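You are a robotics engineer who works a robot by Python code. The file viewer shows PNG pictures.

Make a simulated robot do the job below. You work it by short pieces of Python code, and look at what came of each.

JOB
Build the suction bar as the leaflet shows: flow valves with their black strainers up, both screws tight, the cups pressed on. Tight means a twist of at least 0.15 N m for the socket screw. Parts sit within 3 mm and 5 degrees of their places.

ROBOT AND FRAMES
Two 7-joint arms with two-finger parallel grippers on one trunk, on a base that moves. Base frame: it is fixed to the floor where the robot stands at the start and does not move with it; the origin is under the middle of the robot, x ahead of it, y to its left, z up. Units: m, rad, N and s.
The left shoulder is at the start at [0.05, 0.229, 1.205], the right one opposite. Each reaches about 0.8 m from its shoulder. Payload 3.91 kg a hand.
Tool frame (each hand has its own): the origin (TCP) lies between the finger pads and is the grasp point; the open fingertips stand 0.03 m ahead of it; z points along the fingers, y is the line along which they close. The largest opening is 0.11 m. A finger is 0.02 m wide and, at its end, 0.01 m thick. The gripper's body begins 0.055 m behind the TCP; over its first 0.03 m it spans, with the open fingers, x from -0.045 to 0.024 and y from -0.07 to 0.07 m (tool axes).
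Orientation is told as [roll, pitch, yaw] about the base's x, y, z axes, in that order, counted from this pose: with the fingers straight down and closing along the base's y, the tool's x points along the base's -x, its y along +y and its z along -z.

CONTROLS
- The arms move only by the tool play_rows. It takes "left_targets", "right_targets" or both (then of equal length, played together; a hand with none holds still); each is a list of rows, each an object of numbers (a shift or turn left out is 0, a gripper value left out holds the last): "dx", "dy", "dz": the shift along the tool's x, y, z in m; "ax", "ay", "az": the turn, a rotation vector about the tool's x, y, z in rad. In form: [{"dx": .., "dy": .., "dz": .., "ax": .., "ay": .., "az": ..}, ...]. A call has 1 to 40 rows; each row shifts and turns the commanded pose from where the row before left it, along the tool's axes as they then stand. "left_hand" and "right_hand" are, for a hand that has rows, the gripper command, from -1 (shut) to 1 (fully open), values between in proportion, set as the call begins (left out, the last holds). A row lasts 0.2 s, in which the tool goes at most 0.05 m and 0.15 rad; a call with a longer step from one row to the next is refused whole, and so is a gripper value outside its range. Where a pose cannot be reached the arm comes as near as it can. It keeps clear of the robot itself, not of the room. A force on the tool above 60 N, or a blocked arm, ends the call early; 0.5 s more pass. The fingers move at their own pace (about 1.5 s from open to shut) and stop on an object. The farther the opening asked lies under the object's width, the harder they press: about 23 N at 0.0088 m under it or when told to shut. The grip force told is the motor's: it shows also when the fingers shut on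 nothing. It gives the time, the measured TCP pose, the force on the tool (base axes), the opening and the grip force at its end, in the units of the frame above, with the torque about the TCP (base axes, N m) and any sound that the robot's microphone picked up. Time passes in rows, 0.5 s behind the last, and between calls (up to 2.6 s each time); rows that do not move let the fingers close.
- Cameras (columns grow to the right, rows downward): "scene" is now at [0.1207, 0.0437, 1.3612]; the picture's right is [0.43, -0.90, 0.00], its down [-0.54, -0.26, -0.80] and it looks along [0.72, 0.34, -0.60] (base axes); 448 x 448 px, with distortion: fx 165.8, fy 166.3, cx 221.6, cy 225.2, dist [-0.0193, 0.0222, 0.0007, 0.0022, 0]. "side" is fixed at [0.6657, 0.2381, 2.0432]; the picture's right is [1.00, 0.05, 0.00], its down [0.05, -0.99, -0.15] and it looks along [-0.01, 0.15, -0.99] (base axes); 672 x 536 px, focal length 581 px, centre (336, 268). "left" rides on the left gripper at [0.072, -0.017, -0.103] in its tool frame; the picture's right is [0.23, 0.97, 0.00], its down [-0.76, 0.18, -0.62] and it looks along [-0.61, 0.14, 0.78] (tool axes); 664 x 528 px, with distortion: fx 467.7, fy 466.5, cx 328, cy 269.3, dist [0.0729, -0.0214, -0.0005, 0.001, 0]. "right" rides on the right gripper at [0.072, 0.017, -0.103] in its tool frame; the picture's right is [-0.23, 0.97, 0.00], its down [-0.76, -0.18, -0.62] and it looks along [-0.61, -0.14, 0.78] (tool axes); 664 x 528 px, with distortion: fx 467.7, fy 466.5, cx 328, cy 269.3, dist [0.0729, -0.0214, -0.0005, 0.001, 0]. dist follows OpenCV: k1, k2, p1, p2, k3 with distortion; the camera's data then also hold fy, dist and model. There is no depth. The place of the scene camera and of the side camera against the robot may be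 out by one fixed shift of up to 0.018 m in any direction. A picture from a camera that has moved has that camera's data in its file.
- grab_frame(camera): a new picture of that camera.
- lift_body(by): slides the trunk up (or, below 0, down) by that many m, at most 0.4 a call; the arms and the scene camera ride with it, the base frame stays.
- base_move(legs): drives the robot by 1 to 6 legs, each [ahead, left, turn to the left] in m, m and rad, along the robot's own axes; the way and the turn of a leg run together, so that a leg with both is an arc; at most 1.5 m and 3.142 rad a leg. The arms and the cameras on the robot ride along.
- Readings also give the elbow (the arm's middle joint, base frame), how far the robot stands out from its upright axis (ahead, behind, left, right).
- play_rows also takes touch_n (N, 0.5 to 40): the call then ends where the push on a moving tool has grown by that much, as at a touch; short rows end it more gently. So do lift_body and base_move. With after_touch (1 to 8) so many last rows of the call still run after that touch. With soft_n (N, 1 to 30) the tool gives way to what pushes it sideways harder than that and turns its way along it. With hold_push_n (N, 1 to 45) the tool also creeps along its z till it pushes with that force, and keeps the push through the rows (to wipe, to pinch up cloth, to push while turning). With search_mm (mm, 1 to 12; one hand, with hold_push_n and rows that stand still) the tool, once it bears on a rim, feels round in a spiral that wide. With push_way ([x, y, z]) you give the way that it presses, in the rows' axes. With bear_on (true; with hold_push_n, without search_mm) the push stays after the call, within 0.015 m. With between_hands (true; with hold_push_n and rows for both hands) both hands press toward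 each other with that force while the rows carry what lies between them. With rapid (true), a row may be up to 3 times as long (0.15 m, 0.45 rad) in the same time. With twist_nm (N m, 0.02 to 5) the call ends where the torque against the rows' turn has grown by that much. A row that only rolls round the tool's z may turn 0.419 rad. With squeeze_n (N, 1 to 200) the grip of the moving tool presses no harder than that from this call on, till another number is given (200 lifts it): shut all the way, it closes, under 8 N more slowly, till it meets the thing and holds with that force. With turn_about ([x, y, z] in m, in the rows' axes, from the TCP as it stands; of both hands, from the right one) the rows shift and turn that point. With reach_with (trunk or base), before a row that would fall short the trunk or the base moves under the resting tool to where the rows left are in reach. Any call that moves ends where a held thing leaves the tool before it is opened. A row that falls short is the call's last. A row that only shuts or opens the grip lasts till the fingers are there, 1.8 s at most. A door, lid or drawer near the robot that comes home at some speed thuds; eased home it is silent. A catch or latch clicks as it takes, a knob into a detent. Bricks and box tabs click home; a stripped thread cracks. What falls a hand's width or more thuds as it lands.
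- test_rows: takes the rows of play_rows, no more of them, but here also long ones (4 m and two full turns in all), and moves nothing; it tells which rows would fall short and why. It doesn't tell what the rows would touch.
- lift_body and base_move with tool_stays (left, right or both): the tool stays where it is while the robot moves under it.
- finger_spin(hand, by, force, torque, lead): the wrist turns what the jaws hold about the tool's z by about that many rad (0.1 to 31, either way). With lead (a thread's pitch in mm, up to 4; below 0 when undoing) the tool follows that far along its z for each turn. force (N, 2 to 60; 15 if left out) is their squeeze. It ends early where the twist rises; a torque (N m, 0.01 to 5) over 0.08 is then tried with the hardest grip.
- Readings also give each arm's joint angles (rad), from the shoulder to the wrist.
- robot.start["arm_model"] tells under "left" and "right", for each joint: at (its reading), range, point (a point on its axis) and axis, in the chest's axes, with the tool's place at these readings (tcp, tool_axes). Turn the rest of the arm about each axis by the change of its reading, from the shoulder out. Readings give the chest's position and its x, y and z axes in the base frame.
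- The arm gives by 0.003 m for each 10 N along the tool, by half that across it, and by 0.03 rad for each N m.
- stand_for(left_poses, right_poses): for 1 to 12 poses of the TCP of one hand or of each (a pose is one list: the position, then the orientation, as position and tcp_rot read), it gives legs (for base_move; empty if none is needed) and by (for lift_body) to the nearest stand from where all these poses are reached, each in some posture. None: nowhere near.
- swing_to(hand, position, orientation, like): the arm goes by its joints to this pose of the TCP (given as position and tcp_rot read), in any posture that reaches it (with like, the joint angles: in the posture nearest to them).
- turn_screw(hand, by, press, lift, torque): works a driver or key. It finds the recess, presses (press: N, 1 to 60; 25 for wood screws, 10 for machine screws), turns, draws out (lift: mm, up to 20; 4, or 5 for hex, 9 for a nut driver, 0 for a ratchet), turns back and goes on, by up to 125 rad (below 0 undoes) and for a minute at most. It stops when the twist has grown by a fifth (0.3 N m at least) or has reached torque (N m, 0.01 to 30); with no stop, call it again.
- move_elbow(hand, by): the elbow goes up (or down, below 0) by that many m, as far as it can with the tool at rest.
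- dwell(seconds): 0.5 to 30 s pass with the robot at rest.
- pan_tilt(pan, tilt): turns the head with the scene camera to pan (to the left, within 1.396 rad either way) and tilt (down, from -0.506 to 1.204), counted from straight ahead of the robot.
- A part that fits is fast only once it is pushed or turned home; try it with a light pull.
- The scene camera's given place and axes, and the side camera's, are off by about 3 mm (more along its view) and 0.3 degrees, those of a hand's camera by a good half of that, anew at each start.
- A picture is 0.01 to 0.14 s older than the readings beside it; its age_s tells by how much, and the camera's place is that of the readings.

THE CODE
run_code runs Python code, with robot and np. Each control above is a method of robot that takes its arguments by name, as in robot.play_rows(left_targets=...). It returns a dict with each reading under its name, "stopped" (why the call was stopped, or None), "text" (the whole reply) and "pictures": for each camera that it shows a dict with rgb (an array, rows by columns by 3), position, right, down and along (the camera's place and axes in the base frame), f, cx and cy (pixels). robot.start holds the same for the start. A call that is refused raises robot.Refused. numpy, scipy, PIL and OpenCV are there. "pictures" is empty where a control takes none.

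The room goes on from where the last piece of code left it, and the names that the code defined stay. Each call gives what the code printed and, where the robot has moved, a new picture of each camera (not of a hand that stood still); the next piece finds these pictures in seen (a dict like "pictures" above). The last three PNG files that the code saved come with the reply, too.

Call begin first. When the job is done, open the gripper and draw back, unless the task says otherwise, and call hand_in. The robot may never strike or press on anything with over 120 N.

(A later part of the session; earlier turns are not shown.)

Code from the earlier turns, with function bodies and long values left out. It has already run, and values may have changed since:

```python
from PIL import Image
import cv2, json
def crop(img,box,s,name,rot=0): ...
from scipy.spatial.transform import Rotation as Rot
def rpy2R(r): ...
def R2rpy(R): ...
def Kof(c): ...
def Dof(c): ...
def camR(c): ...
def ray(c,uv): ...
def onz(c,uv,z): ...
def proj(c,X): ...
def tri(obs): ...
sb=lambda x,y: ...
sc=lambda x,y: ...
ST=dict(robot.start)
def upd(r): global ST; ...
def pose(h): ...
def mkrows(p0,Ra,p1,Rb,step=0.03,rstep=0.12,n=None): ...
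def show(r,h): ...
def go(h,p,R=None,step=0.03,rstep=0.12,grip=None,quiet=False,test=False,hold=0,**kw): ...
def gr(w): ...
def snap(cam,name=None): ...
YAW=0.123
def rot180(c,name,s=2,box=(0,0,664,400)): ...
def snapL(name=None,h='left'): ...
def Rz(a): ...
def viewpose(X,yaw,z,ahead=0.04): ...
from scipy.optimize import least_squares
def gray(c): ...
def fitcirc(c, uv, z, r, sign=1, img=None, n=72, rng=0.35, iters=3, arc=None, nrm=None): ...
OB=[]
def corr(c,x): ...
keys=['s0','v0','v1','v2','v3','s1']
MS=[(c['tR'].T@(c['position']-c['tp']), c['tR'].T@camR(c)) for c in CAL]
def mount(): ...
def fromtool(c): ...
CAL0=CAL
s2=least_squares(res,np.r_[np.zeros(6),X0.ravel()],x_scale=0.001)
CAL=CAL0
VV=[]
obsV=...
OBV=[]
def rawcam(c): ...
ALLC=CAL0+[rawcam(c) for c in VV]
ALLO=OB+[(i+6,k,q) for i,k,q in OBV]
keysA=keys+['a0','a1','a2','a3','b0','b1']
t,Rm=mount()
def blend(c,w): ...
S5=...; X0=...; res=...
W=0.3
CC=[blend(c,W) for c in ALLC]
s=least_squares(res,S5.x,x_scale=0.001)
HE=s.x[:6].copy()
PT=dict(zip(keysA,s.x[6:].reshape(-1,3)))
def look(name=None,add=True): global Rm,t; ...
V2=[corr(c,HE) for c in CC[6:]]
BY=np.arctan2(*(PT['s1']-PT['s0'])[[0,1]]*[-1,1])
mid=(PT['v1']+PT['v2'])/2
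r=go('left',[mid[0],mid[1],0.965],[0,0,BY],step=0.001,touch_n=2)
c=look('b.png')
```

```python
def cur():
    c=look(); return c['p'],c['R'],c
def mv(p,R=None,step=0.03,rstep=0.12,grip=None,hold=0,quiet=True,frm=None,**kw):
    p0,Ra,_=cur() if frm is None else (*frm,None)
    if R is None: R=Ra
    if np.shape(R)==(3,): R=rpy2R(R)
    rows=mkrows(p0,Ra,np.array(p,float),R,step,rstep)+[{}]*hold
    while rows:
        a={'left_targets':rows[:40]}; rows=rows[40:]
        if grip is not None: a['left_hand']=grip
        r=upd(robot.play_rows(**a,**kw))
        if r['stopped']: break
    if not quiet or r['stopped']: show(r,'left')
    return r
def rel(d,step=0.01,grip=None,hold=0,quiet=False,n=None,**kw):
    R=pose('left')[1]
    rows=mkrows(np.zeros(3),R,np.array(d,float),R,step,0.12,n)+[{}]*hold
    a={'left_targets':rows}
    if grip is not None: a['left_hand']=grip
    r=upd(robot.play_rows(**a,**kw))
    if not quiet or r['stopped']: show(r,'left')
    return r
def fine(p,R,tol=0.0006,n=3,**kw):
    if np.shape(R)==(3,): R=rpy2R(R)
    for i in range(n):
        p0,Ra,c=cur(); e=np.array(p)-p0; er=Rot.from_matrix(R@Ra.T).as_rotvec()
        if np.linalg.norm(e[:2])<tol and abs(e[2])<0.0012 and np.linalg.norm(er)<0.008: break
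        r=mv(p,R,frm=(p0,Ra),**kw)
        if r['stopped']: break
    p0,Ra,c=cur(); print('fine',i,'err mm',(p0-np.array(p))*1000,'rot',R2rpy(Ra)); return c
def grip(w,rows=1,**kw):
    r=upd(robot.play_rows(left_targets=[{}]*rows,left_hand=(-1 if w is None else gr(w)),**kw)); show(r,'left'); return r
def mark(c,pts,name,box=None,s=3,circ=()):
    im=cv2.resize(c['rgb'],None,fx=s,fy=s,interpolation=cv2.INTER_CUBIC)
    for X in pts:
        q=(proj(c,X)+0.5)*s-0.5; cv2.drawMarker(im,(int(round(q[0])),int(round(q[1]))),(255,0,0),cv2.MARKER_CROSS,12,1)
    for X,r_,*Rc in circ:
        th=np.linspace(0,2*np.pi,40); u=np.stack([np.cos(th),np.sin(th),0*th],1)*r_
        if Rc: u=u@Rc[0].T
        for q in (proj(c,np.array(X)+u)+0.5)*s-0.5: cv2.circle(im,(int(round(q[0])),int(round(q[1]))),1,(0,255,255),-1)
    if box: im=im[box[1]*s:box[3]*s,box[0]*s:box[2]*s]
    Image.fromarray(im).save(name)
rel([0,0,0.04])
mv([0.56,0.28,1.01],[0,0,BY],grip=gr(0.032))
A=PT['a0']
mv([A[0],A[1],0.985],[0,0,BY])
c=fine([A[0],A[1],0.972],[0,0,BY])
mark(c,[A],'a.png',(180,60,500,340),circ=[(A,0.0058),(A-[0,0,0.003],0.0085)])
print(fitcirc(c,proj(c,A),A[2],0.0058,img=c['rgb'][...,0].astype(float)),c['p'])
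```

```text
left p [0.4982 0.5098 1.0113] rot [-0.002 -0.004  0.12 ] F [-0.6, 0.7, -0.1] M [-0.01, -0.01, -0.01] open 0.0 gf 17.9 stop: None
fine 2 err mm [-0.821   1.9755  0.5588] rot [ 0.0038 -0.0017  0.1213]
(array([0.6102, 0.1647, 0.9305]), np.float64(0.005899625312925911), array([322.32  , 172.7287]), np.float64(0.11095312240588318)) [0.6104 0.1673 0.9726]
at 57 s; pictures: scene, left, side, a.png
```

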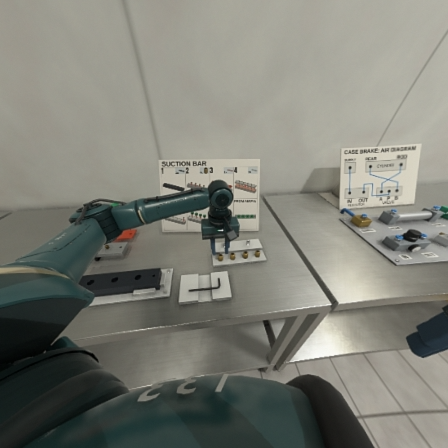

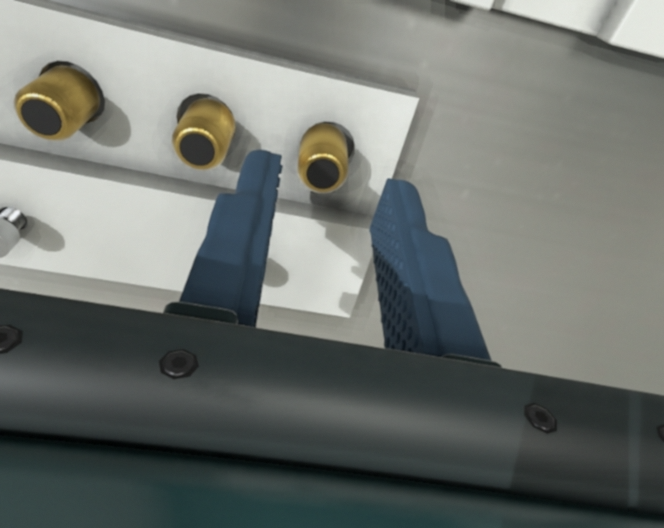

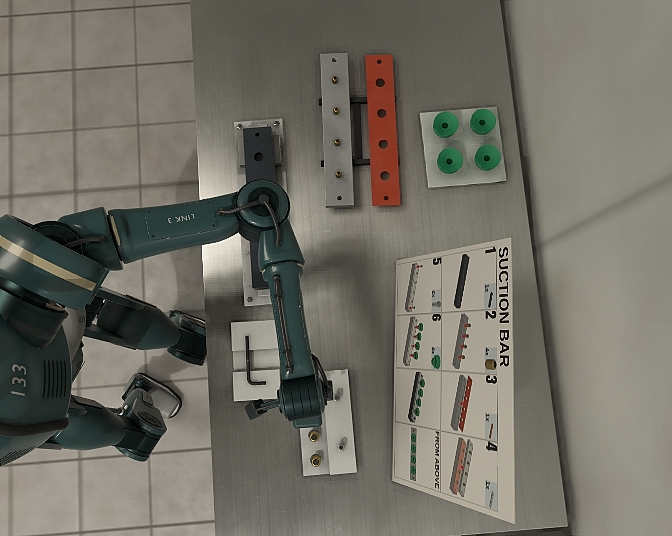

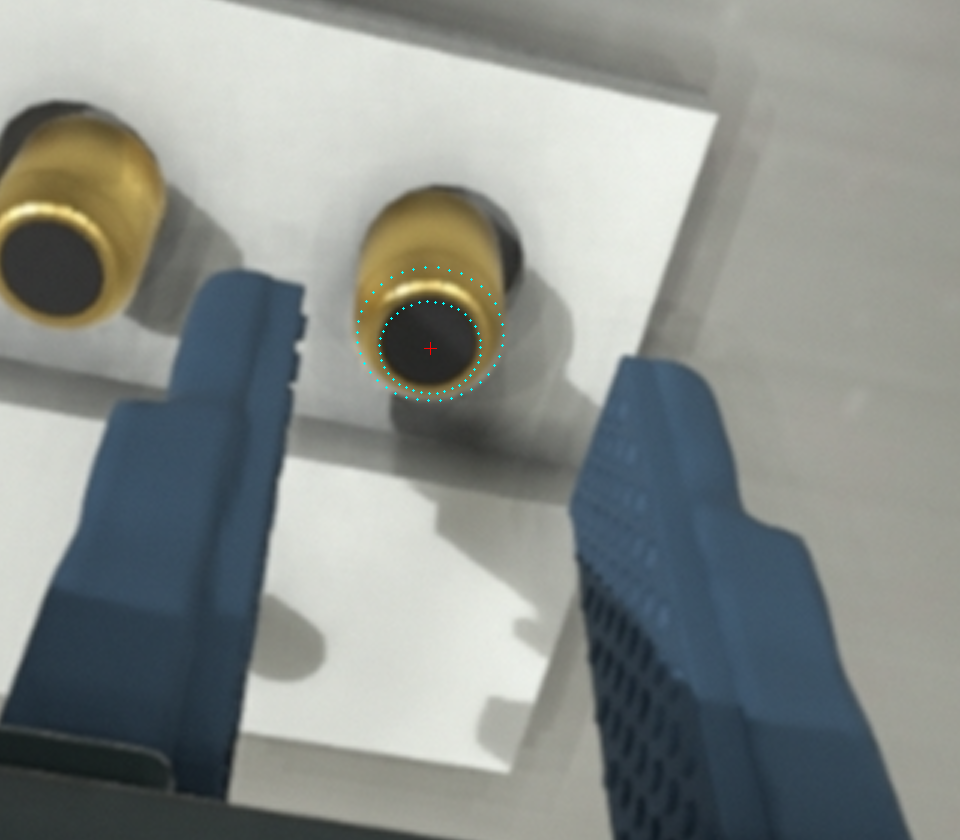

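```python
def vis(c,A,r=0.0058,ch=0):
    C,rr,q,e=fitcirc(c,proj(c,A),A[2],r,img=c['rgb'][...,ch].astype(float),n=36); return C
def rep():
    c=look(); C=vis(c,A); print('vis off',(c['p']-C)[:2]*1000,'blend',(c['p']-A)*1000,'read',(c['tp']-A)*1000,R2rpy(c['R']),ST['chest position'])
rep()
for d in [(0,0,0),(0,-0.001,0),(0,-0.001,0),(0,-0.001,0),(0,0.001,0),(0,0.001,0),(0.001,0,0),(0.001,0,0),(-0.001,0,0),(-0.001,0,0),(0,0,0.003),(0,0,-0.003)]:
    rel(d,quiet=True); print(d,end=' '); rep()
```

```text
vis off [0.1842 2.5442] blend [-0.821   1.9755 42.097 ] read [-1.0901  1.8808 42.4382] [ 0.0038 -0.0017  0.1213] [0.0952, 0.1747, 1.1996]
(0, 0, 0) vis off [-0.0194  2.4694] blend [-0.8385  2.0407 42.0941] read [-1.0901  1.9808 42.4382] [ 0.0041 -0.0016  0.1221] [0.0952, 0.1747, 1.1996]
(0, -0.001, 0) vis off [-0.4677  1.4439] blend [-0.1945  0.0843 43.1134] read [-0.4901  0.2808 42.4382] [ 0.0036 -0.0019  0.1211] [0.0952, 0.1747, 1.1996]
(0, -0.001, 0) vis off [-0.1815 -0.6172] blend [-0.2728 -2.4401 42.8019] read [-0.1901 -2.1192 43.5382] [ 0.0033 -0.0013  0.1227] [0.0952, 0.1746, 1.1996]
(0, -0.001, 0) vis off [-0.8327 -1.9747] blend [-0.446  -1.485  43.9565] read [-0.1901 -1.8192 43.4382] [ 0.0047 -0.0022  0.122 ] [0.0952, 0.1746, 1.1996]
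(0, 0.001, 0) vis off [-0.3268 -0.9281] blend [-1.228  -0.9951 43.5705] read [-0.5901 -2.1192 42.9382] [ 0.0044 -0.0023  0.1225] [0.0952, 0.1747, 1.1996]
(0, 0.001, 0) vis off [ 1.1576 -0.5085] blend [ 0.5074 -1.2946 42.3955] read [ 0.5099 -1.8192 42.2382] [ 0.0044 -0.0017  0.1224] [0.0952, 0.1747, 1.1996]
(0.001, 0, 0) vis off [ 1.1665 -0.6126] blend [ 0.463  -1.4438 42.538 ] read [ 0.5099 -2.0192 42.4382] [ 0.0042 -0.0019  0.1224] [0.0952, 0.1747, 1.1996]
(0.001, 0, 0) vis off [1.6044 0.1997] blend [ 2.8816 -1.0978 43.5974] read [ 2.1099 -0.0192 43.7382] [ 0.0038 -0.0024  0.1217] [0.0952, 0.1747, 1.1996]
(-0.001, 0, 0) vis off [1.1805 0.2685] blend [ 1.3753  0.6342 42.6805] read [ 1.4099  0.4808 42.6382] [ 0.0048 -0.0018  0.1223] [0.0952, 0.1747, 1.1996]
(-0.001, 0, 0) vis off [1.2036 0.3591] blend [ 1.3522  0.7611 42.5718] read [ 1.4099  0.5808 42.5382] [ 0.005  -0.0017  0.123 ] [0.0952, 0.1747, 1.1996]
(0, 0, 0.003) vis off [0.8393 0.2367] blend [ 0.7606  0.7612 45.872 ] read [ 1.4099  0.0808 45.5382] [ 0.0035 -0.0016  0.1229] [0.0952, 0.1747, 1.1996]
(0, 0, -0.003) vis off [1.4543 0.553 ] blend [ 1.0678  0.2204 41.8602] read [ 1.1099 -1.0192 42.2382] [ 0.0045 -0.0019  0.122 ] [0.0953, 0.1747, 1.1996]
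at 62 s; pictures: scene, side
```

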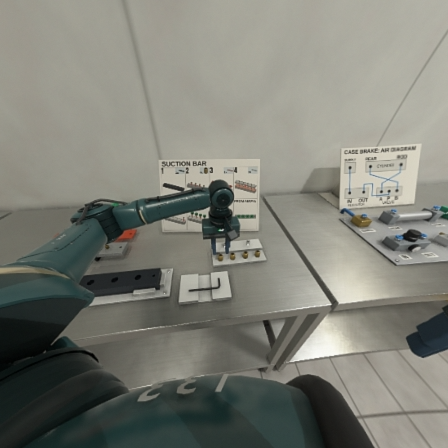

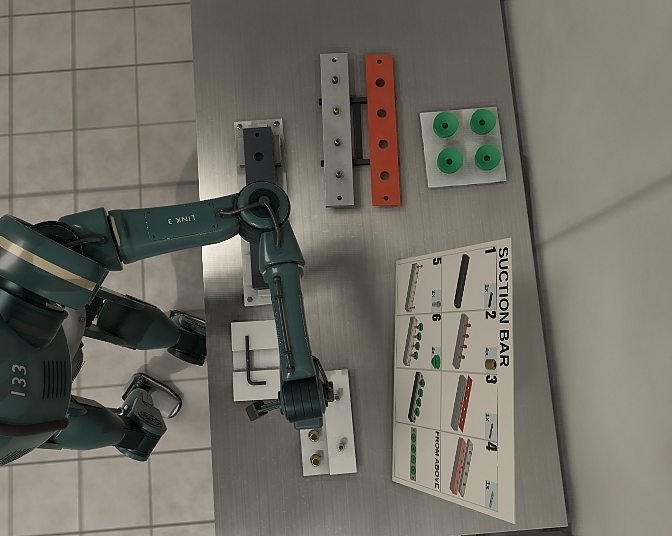

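```python
rel([-0.001,0,-0.022],step=0.004,touch_n=4)
c=look(); C=vis(c,A); print('off',(c['p']-C)*1000)
grip(None,squeeze_n=15); 
r=upd(robot.dwell(seconds=0.5)); show(r,'left')
rel([0,0,0.03],step=0.005)
c=look('v0.png'); print(c['p'])
def T2W(c,x): return c['p']+c['R']@np.array(x,float)
mark(c,[T2W(c,[0,0,0.02]),T2W(c,[0,0,0.03]),T2W(c,[0,0,0.05])],'a.png',(230,60,430,260),s=5,circ=[(T2W(c,[0,0,0.02]),0.0058),(T2W(c,[0,0,0.045]),0.0085)])
```

```text
left p [0.6119 0.165  0.9506] rot [ 0.004 -0.002  0.123] F [-0.8, -0.1, 0.1] M [0.0, 0.01, 0.0] open 0.0319 gf 0.0 stop: None
off [-0.0244  0.8815 20.6049]
left p [0.6116 0.1649 0.9507] rot [-0.004 -0.001  0.129] F [-1.0, -0.6, 1.0] M [-0.02, -0.03, 0.01] open 0.0166 gf 13.2 stop: None
left p [0.6116 0.1649 0.9507] rot [-0.004 -0.001  0.129] F [0.0, -0.5, 0.5] M [0.01, 0.03, -0.03] open 0.0166 gf 13.8 stop: None
left p [0.6091 0.1641 0.9808] rot [-0.004  0.001  0.129] F [0.1, 0.1, -0.4] M [0.04, -0.01, 0.02] open 0.0166 gf 13.3 stop: None
[0.6102 0.1643 0.981 ]
at 67 s; pictures: scene, left, side, v0.png, a.png
```

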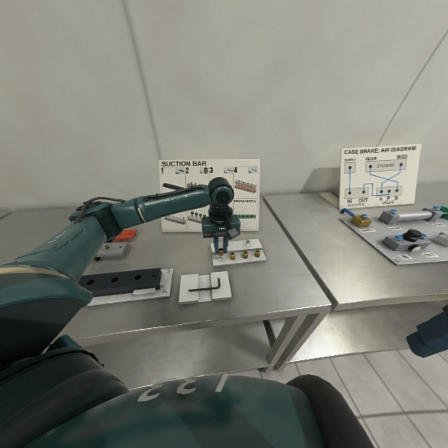

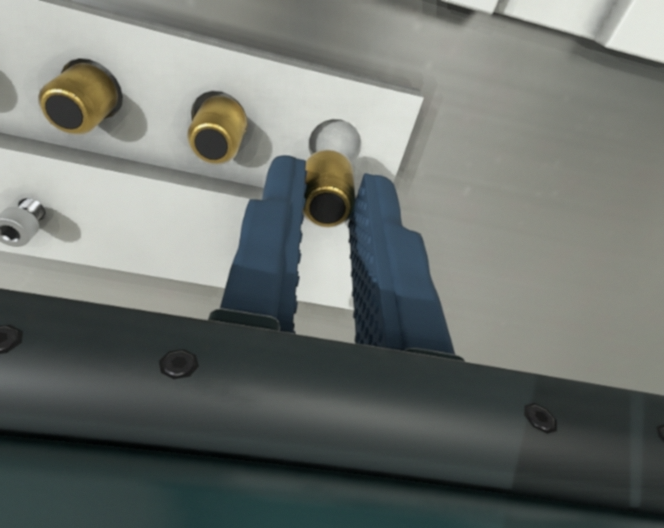

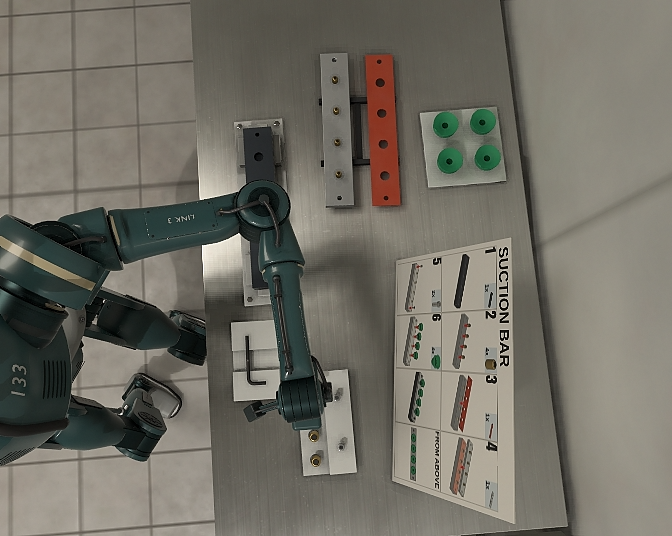

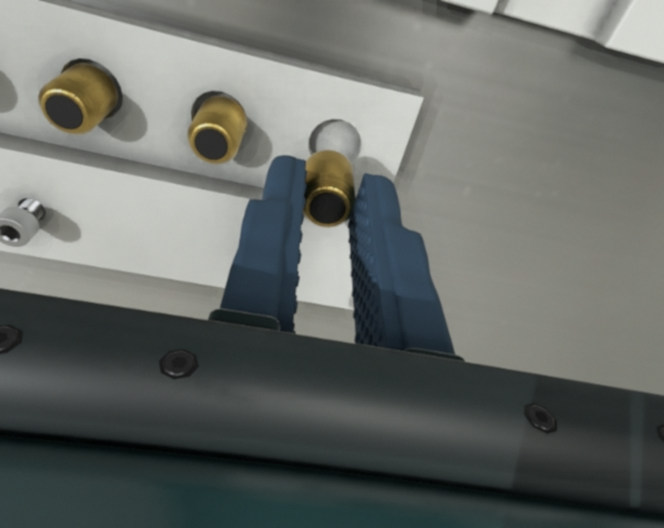

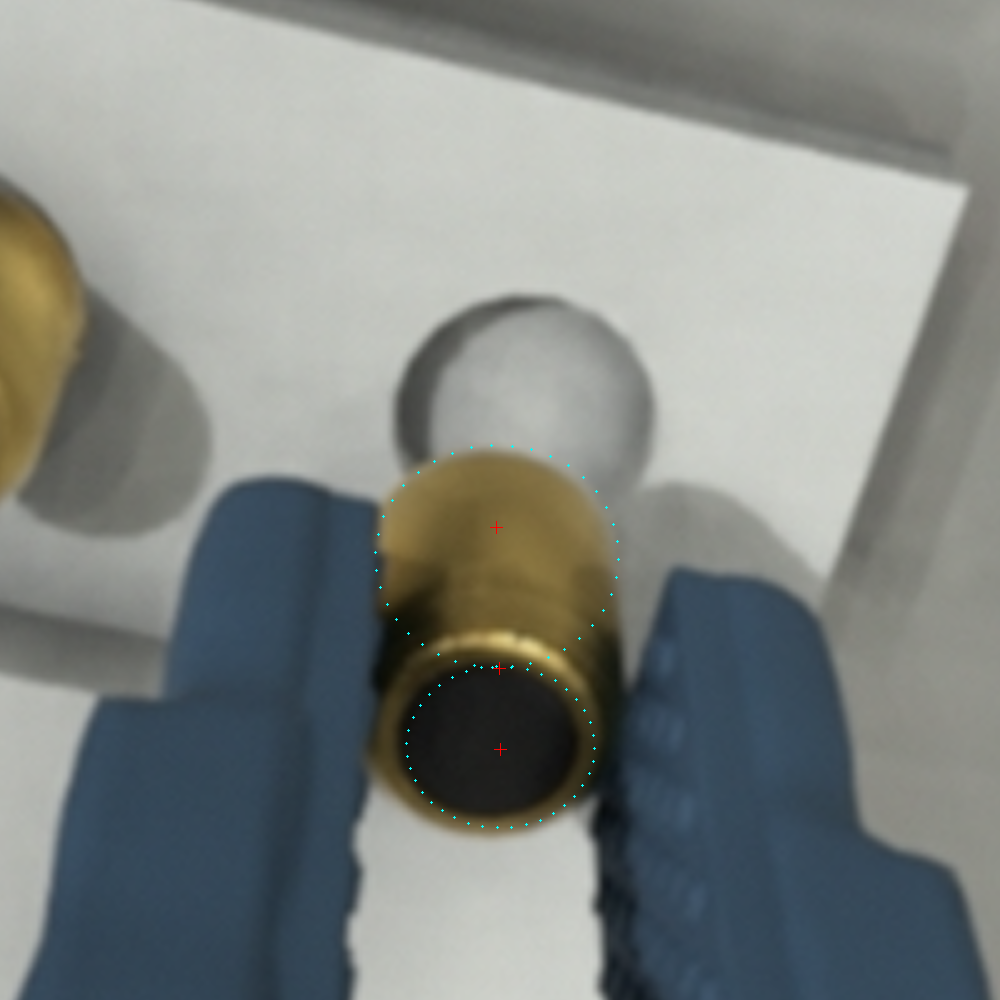

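```python
def locate(c,feats,verbose=True,ch=None,emax=0.15):
    # feats: list of (X,r); returns the shift to add to the camera so that they fit
    ob=[]
    for X,r_ in feats:
        q=proj(c,X)
        if not(30<q[0]<634 and 25<q[1]<270): continue
        C,rr,q2,e=fitcirc(c,q,X[2],r_,n=36,img=None if ch is None else c['rgb'][...,ch].astype(float))
        ok=e<emax and abs(rr-r_)<0.12*r_
        if verbose: print('  feat',(C-X)[:2]*1000,round(rr*1000,2),round(e,3),ok)
        if ok: ob.append((X,q2))
    if not ob: return None
    def f(d):
        c2=dict(c); c2['position']=c['position']+d
        return np.r_[np.concatenate([proj(c2,X)-q for X,q in ob])/0.4,d/0.0008]
    return least_squares(f,np.zeros(3),x_scale=0.001).x
def shifted(c,d):
    c2=dict(c); c2['position']=c['position']+d; c2['p']=c['p']+d; return c2
def heldvalve(c,zt=0.0205):
    X=T2W(c,[0,-0.0007,zt]); C,rr,q,e=fitcirc(c,proj(c,X),X[2],0.0058,img=c['rgb'][...,0].astype(float),n=36)
    return c['R'].T@(C-c['p'])
hv=heldvalve(c); print(hv)
RH={'s':0.0038,'v':0.009}
mv([0.56,0.30,1.02],[0,0,BY])
H=PT['v0']
mv([H[0],H[1],1.005],[0,0,BY],hold=1)
c=look(); d=locate(c,[(PT[k],RH[k[0]]) for k in keys]); print(d,heldvalve(c))
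c=shifted(c,d); print((T2W(c,[hv[0],hv[1],0.046])-H)*1000)
mark(c,[H],'a.png',(130,20,530,260),s=3,circ=[(H,0.009),(T2W(c,[hv[0],hv[1],0.045]),0.0085)])
```

```text
[-0.     -0.0008  0.0205]
  feat [0.3192 0.515 ] 4.01 0.036 True
  feat [0.3055 0.6048] 9.23 0.076 True
  feat [0.2379 0.8283] 9.17 0.062 True
[-0.0001 -0.0006 -0.0004] [ 0.     -0.0009  0.0205]
[ 2.1228 -1.7655 17.4565]
at 70 s; pictures: scene, left, side, a.png
```

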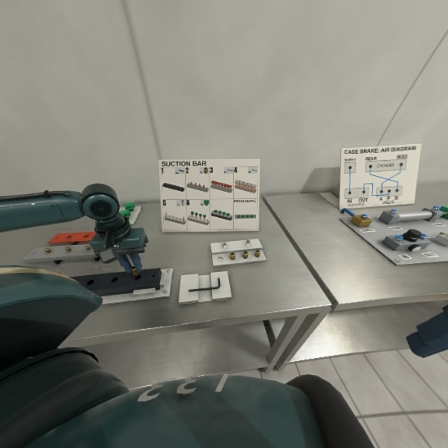

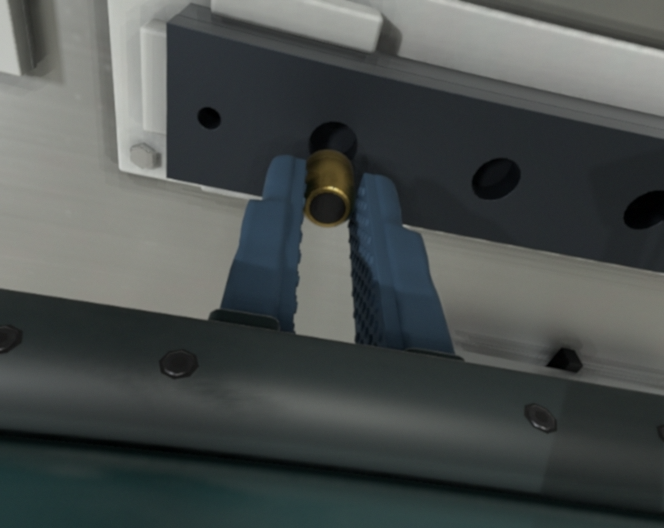

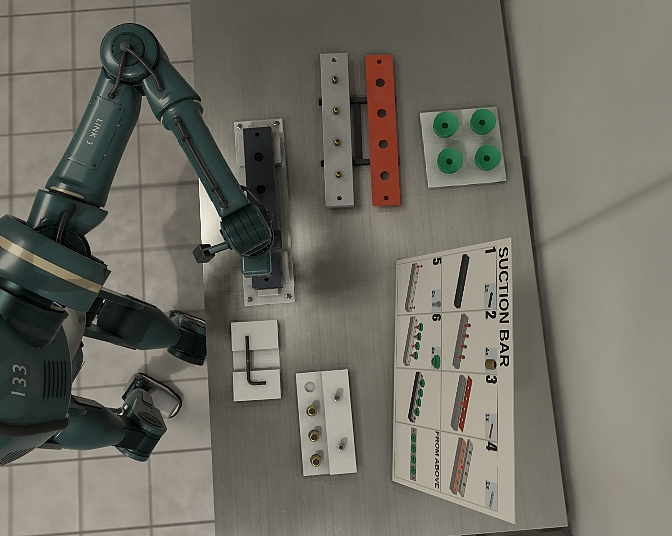

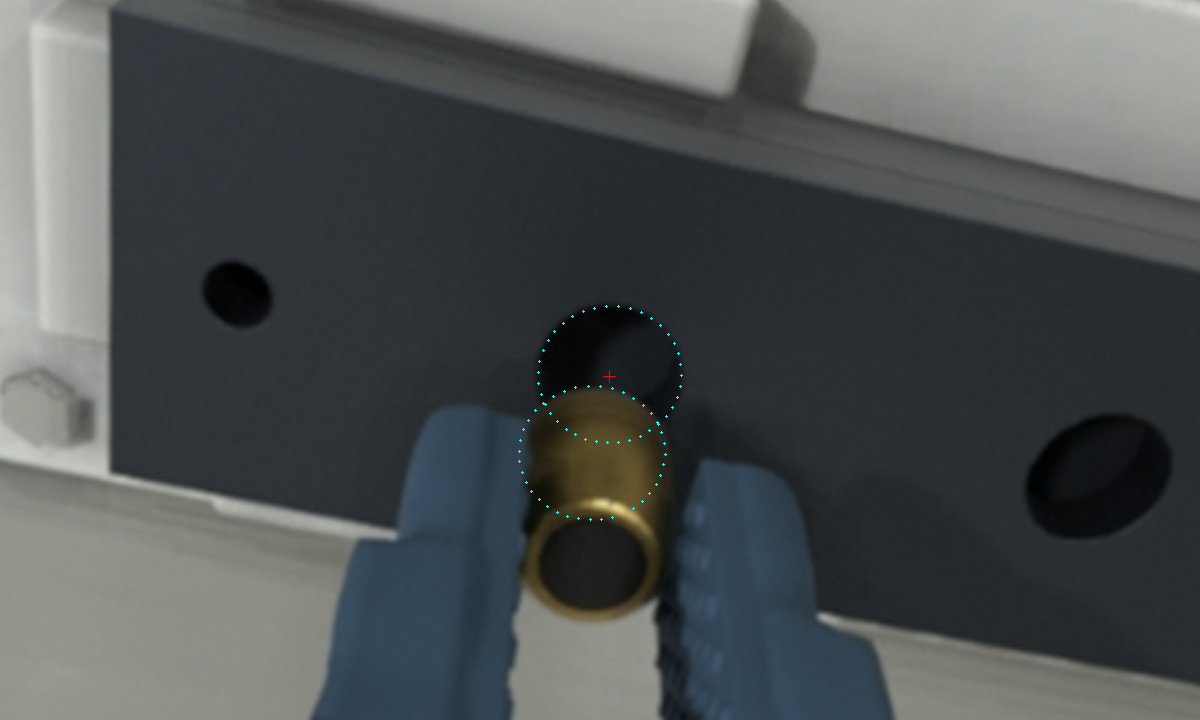

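```python
RH={'s':0.004,'v':0.0092}
FE=[(PT[k],RH[k[0]]) for k in keys]
def align(H,tip,feats,dz,tol=0.0006,n=4,ch=None,name=None):
    for i in range(n+1):
        c=look(); d=locate(c,feats,verbose=False,ch=ch)
        if d is not None: c=shifted(c,d)
        e=H+[0,0,dz]-T2W(c,tip); print('  align',i,e*1000,None if d is None else d*1000)
        if (np.linalg.norm(e[:2])<tol and abs(e[2])<0.0015) or i==n: break
        g=1.0 if np.linalg.norm(e[:2])>0.0015 else 0.7
        r=rel([e[0]*g,e[1]*g,e[2] if abs(e[2])>0.001 else 0],step=0.004,quiet=True,touch_n=4)
        if r['stopped']: break
    return c,e
tip=[hv[0],hv[1],0.047]
c,e=align(H,tip,[f for f,k in zip(FE,keys) if k!='v0'],0.004)
print(c['p'],R2rpy(c['R']))
r=rel([0,0,-(c['p'][2]-0.9745)],step=0.0015,touch_n=4)
c=look('a.png'); print(c['p'],heldvalve(c))
```

```text
align 0 [ -2.1247   1.7766 -12.4554] [-0.1035 -0.5647 -0.4387]
  align 1 [ 2.9669 -1.3879 -1.3967] [ 0.5284  0.5532 -0.3787]
  align 2 [-0.5036  0.3755  0.1425] [-0.4714  1.2935  0.4116]
  align 3 [-0.5132  0.2539  0.0461] [-0.4288  1.2928  0.3733]
[0.5127 0.4125 0.9931] [0.0024 0.0022 0.1211]
left p [0.5127 0.4122 0.9764] rot [0.002 0.002 0.122] F [-0.5, -0.4, -0.2] M [-0.03, 0.0, 0.01] open 0.0166 gf 13.2 stop: stopped in row 13 (left hand): the force on the tool changed by as much as was asked; the commanded pose now lies on the row's line, as far along as the tool got
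[0.5124 0.4125 0.9766] [ 0.     -0.0009  0.0205]
at 76 s; pictures: scene, left, side, a.png
```

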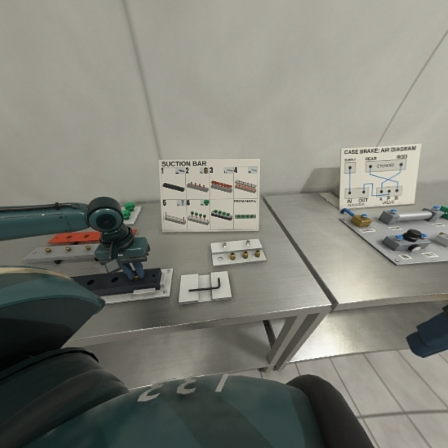

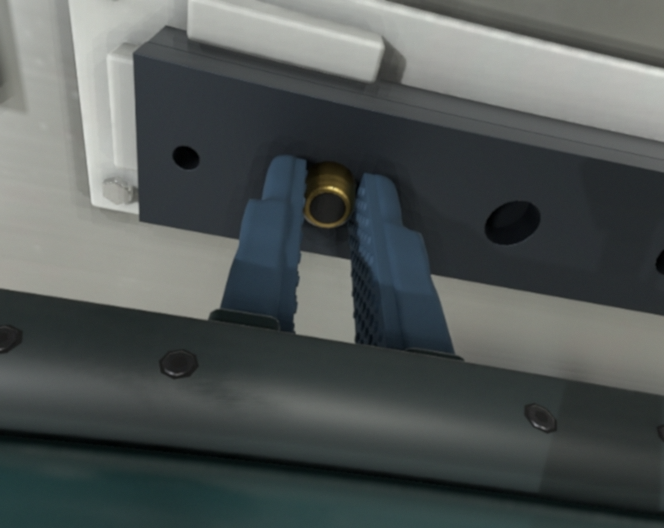

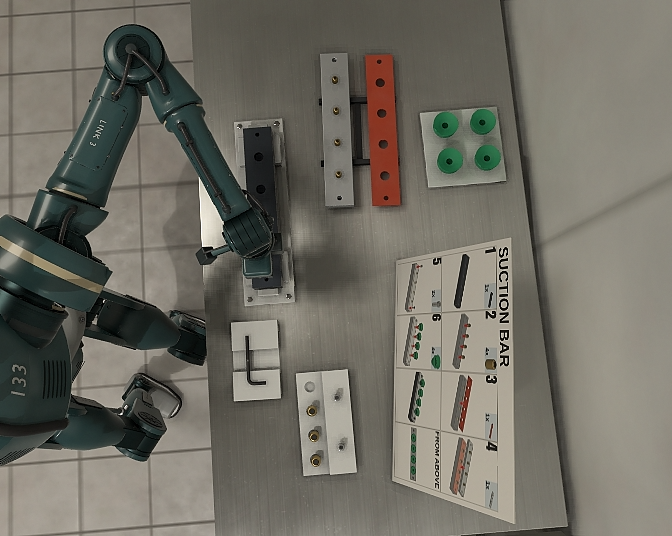

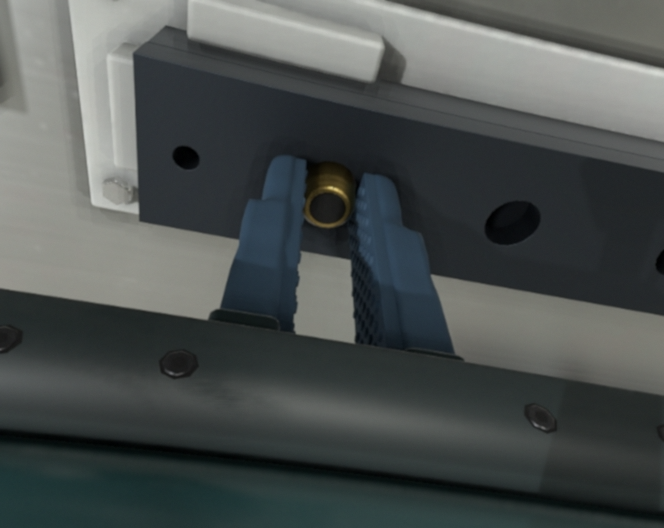

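```python
r=grip(0.032); print([l for l in r['text'].split('\n') if 'sound' in l or 'heard' in l])
rel([0,0,0.025])
c=look(); d=locate(c,FE); c=shifted(c,d)
def topz(c,H,r=0.0058,z0=0.946):
    # height of a strainer centred on the hole's axis
    best=None
    for z in [z0-0.004,z0,z0+0.004,z0+0.008]:
        X=np.array([H[0],H[1],z]); C,rr,q,e=fitcirc(c,proj(c,X),z,r,img=c['rgb'][...,0].astype(float),n=36)
        if best is None or e<best[0]: best=(e,q,rr)
    o,dd=ray(c,best[1]); s_=dd[:2]@(H[:2]-o[:2])/(dd[:2]@dd[:2]); return o+dd*s_,best[0],best[2]
print(topz(c,H))
mark(c,[H],'a.png',(230,60,430,260),s=5,circ=[(H,0.009)])
```

```text
left p [0.5137 0.4118 0.9776] rot [0.002 0.002 0.122] F [0.5, -1.1, 0.2] M [-0.01, -0.01, -0.02] open 0.0319 gf 0.0 stop: None
[]
left p [0.5125 0.4123 1.0013] rot [0.002 0.002 0.122] F [0.3, -0.2, 0.3] M [0.0, 0.01, -0.01] open 0.0319 gf 0.0 stop: None
  feat [-0.0075  0.2231] 4.02 0.032 True
  feat [0.2391 0.2756] 9.59 0.187 False
  feat [-0.0181  0.4103] 9.16 0.044 True
(array([0.5123, 0.4118, 0.9549]), np.float64(0.09943530235038577), np.float64(0.005952631406224808))
at 77 s; pictures: scene, left, side, a.png
```

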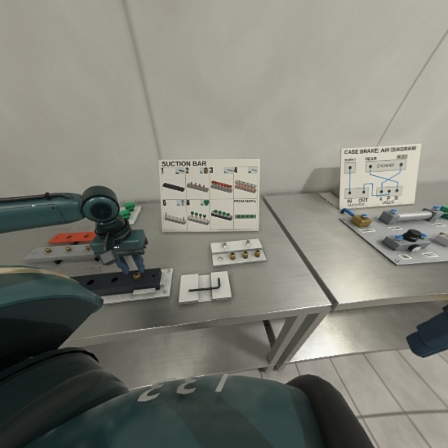

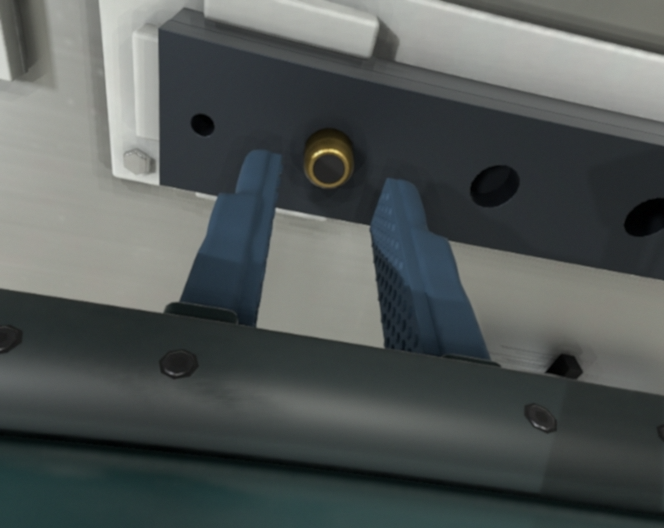

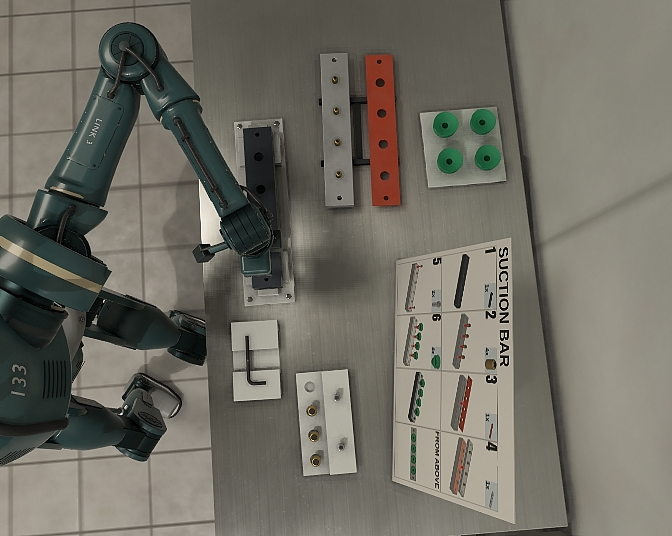

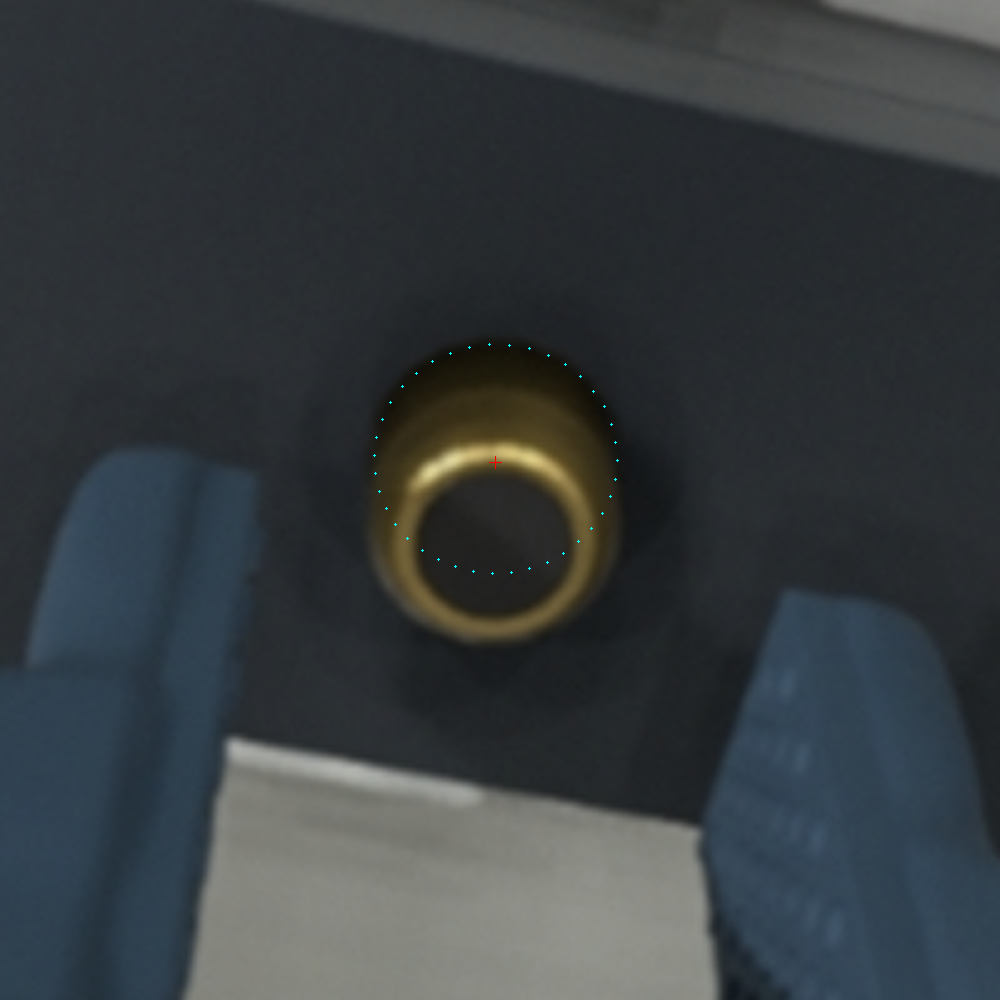

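```python
def bright(c,g=4):
    c2=dict(c); c2['rgb']=np.clip(c['rgb'].astype(float)*g,0,255).astype(np.uint8); return c2
ims=[]
for cc,k in [(corr(CC[2],HE),'v0'),(corr(CC[3],HE),'v2'),(corr(CC[1],HE),'v2'),(c,'v1')]:
    q=proj(cc,PT[k]).astype(int)
    mark(bright(cc,5),[],'t.png',(q[0]-40,q[1]-40,q[0]+40,q[1]+40),s=6,circ=[(PT[k],0.009),(PT[k]-[0,0,0.014],0.009)])
    ims.append(np.array(Image.open('t.png')))
Image.fromarray(np.vstack([np.hstack(ims[:2]),np.hstack(ims[2:])])).save('a.png')
import os; os.remove('t.png')
```

```text
at 77 s; pictures: a.png
```

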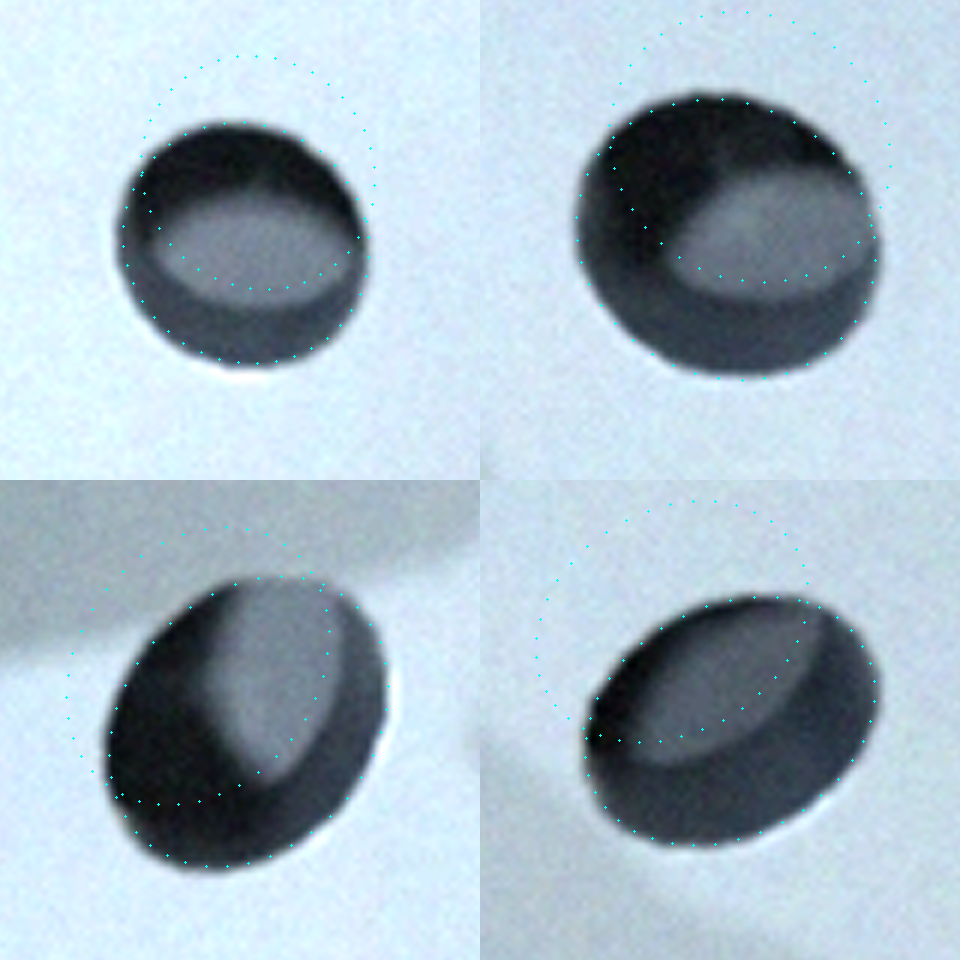

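```python
FC=np.array([0,-0.0007,0.0])   # middle between the fingers in my tool frame
def pickvalve(k):
    A=PT[k]
    p,_,_=cur()
    if p[2]<1.0: rel([0,0,1.01-p[2]],quiet=True)
    mv([0.56,0.28,1.015],[0,0,BY],grip=gr(0.032))
    mv([A[0],A[1],0.985],[0,0,BY])
    c,e=align(A,FC+[0,0,0.03],[(A,0.0059)],0.006,tol=0.001,n=3,ch=0)
    r=rel([0.5*e[0],0.5*e[1],-(c['p'][2]-0.9505)],step=0.004,touch_n=4)
    if r['stopped']: return False
    grip(None,squeeze_n=15); upd(robot.dwell(seconds=0.5))
    rel([0,0,0.03],step=0.005)
    c=look(); print('held',heldvalve(c))
    return 0.015<ST['left_opening']<0.018
def placevalve(k,empty):
    H=PT[k]
    mv([0.56,0.30,1.025],[0,0,BY])
    mv([H[0],H[1],1.02],[0,0,BY])
    mv([H[0],H[1],1.0],[0,0,BY],step=0.01)
    c=look(); hv=heldvalve(c); print(hv)
    c,e=align(H,[hv[0],hv[1],0.046],[(PT[j],RH[j[0]]) for j in empty+['s0','s1']],0.004)
    r=rel([0,0,-(c['p'][2]-0.9735)],step=0.0015,touch_n=4)
    c=look(); print(c['p'],heldvalve(c))
    return c['p'][2]<0.9785
def release(k,empty):
    grip(0.032); rel([0,0,0.025])
    c=look(); d=locate(c,[(PT[j],RH[j[0]]) for j in empty+['s0','s1']],verbose=False)
    if d is not None: c=shifted(c,d)
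    print('top',topz(c,PT[k],z0=0.952))
if pickvalve('a1'):
    if placevalve('v3',['v2']): release('v3',['v2'])
```

```text
align 0 [ -2.5243  -0.7775 -19.058 ] [-0.8028 -0.3771 -0.4095]
  align 1 [ 2.6473 -1.0571  0.4937] [-0.3056  0.0409 -0.1542]
  align 2 [-0.4388 -0.3692  0.5713] [0.5411 1.0829 0.4804]
left p [0.6159 0.123  0.9511] rot [-0.005 -0.001  0.127] F [0.5, 0.3, 0.0] M [0.0, 0.03, 0.02] open 0.0319 gf 0.1 stop: None
left p [0.6159 0.1231 0.9511] rot [-0.004 -0.001  0.129] F [0.7, 0.6, -0.2] M [0.06, -0.02, 0.01] open 0.0169 gf 14.1 stop: None
left p [0.616  0.1231 0.9807] rot [-0.005 -0.001  0.129] F [-0.1, -0.3, 0.2] M [-0.04, 0.01, 0.04] open 0.0169 gf 13.4 stop: None
held [-0.0013 -0.0009  0.0205]
[-0.0012 -0.0009  0.0205]
  align 0 [-1.4665  1.8537 -9.1913] [-0.3068 -0.2205  0.6605]
  align 1 [-0.1897  0.7334 -0.2025] [ 0.5926 -0.2184  1.3931]
  align 2 [ 0.9481  0.72   -0.088 ] [-0.8916 -0.2227  0.9941]
  align 3 [ 1.1082 -0.114  -1.0029] [ 1.3441 -0.1037  1.0227]
  align 4 [ 0.1331 -0.2583  0.5561] [-0.3742  0.0177  0.5839]
left p [0.4863 0.6097 0.9769] rot [0.003 0.002 0.122] F [-0.5, -0.6, 0.1] M [-0.03, 0.0, -0.01] open 0.0169 gf 13.6 stop: stopped in row 13 (left hand): the force on the tool changed by as much as was asked; the commanded pose now lies on the row's line, as far along as the tool got
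[0.4864 0.61   0.9764] [-0.0011 -0.0008  0.0205]
left p [0.4863 0.6097 0.9768] rot [0.003 0.002 0.122] F [-0.1, 0.4, 0.4] M [-0.01, -0.01, -0.03] open 0.0319 gf 0.1 stop: None
left p [0.4865 0.6078 1.0011] rot [0.003 0.002 0.122] F [-0.5, 0.2, -0.7] M [-0.01, -0.02, 0.02] open 0.0319 gf 0.0 stop: None
top (array([0.4877, 0.6087, 0.9561]), np.float64(0.06611153045245864), np.float64(0.005712406873639456))
at 99 s; pictures: scene, left, side
```

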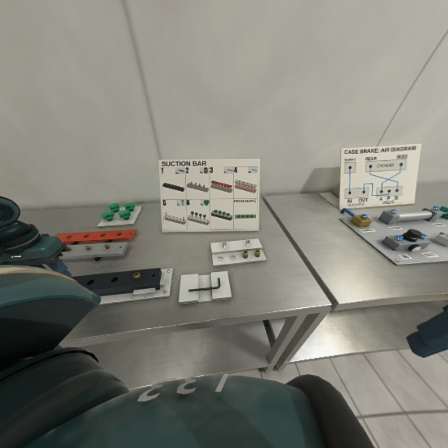

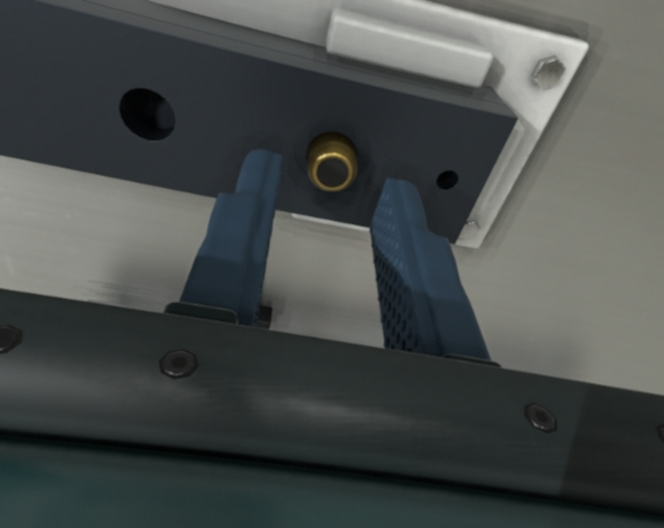

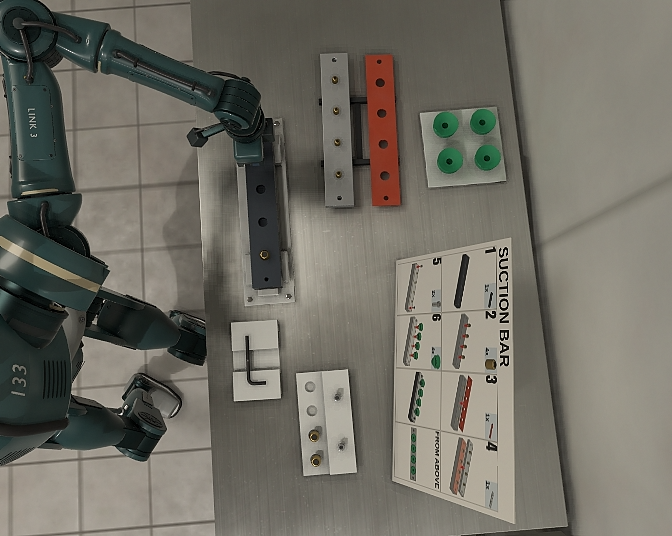

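```python
if pickvalve('a2'):
    if placevalve('v2',['v1']): release('v2',['v1'])
c=look(); d=locate(c,[(PT['v1'],0.0092),(PT['s1'],0.004)]); c=shifted(c,d)
SV2=vis(c,np.r_[PT['v2'][:2],0.9555]); print(SV2)
```

```text
align 0 [ -0.03     0.8949 -22.0717] [-0.4835 -0.3168 -0.2662]
  align 1 [-1.0718 -0.6708  0.0593] [-1.0788  0.2902 -0.4895]
  align 2 [-0.1546  0.1431 -0.4656] [-0.3903  0.2414 -0.1517]
left p [0.625  0.075  0.9492] rot [-0.005 -0.002  0.13 ] F [-0.5, 0.0, -0.1] M [0.0, 0.01, 0.01] open 0.0319 gf 0.0 stop: None
left p [0.625  0.0752 0.9492] rot [-0.005 -0.003  0.128] F [-0.1, 0.6, -0.2] M [0.01, -0.04, -0.02] open 0.0169 gf 13.4 stop: None
left p [0.6233 0.0752 0.979 ] rot [-0.004 -0.004  0.13 ] F [-0.2, -0.7, -0.8] M [0.02, -0.04, 0.0] open 0.0169 gf 13.2 stop: None
held [-0.001  -0.0008  0.0205]
[-0.001  -0.0008  0.0205]
  align 0 [-1.8713  1.2156 -7.3361] [-0.6844 -0.0265  0.5851]
  align 1 [ 0.3507 -0.6149  1.1596] [-0.3466  0.4454 -0.1612]
  align 2 [ 0.5071  0.4022 -0.0602] [-0.1076 -0.4579  0.1495]
  align 3 [-0.6122 -0.6359 -0.592 ] [ 0.6236  0.4593 -0.0455]
  align 4 [-0.2192 -0.3002 -0.5671] [ 0.5302  0.2632 -0.0759]
left p [0.4947 0.542  0.9756] rot [-0.001 -0.007  0.129] F [3.7, -0.8, 0.1] M [0.03, -0.08, 0.01] open 0.0169 gf 13.7 stop: stopped in row 14 (left hand): the force on the tool changed by as much as was asked; the commanded pose now lies on the row's line, as far along as the tool got
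[0.4947 0.5422 0.9751] [-0.0009 -0.0007  0.0205]
left p [0.4939 0.5425 0.9742] rot [0.    0.001 0.129] F [-0.2, 1.0, -0.2] M [-0.01, 0.01, -0.02] open 0.0322 gf 0.0 stop: None
left p [0.4965 0.5418 1.0006] rot [0.    0.001 0.129] F [0.1, 0.3, -0.2] M [-0.01, 0.02, 0.02] open 0.0322 gf 0.1 stop: None
top (array([0.4961, 0.5425, 0.9542]), np.float64(0.0776270586723064), np.float64(0.005698129480118267))
  feat [0.7707 0.2886] 9.17 0.049 True
  feat [0.7695 0.2854] 4.0 0.059 True
[0.4952 0.5421 0.9555]
at 124 s; pictures: scene, left, side
```

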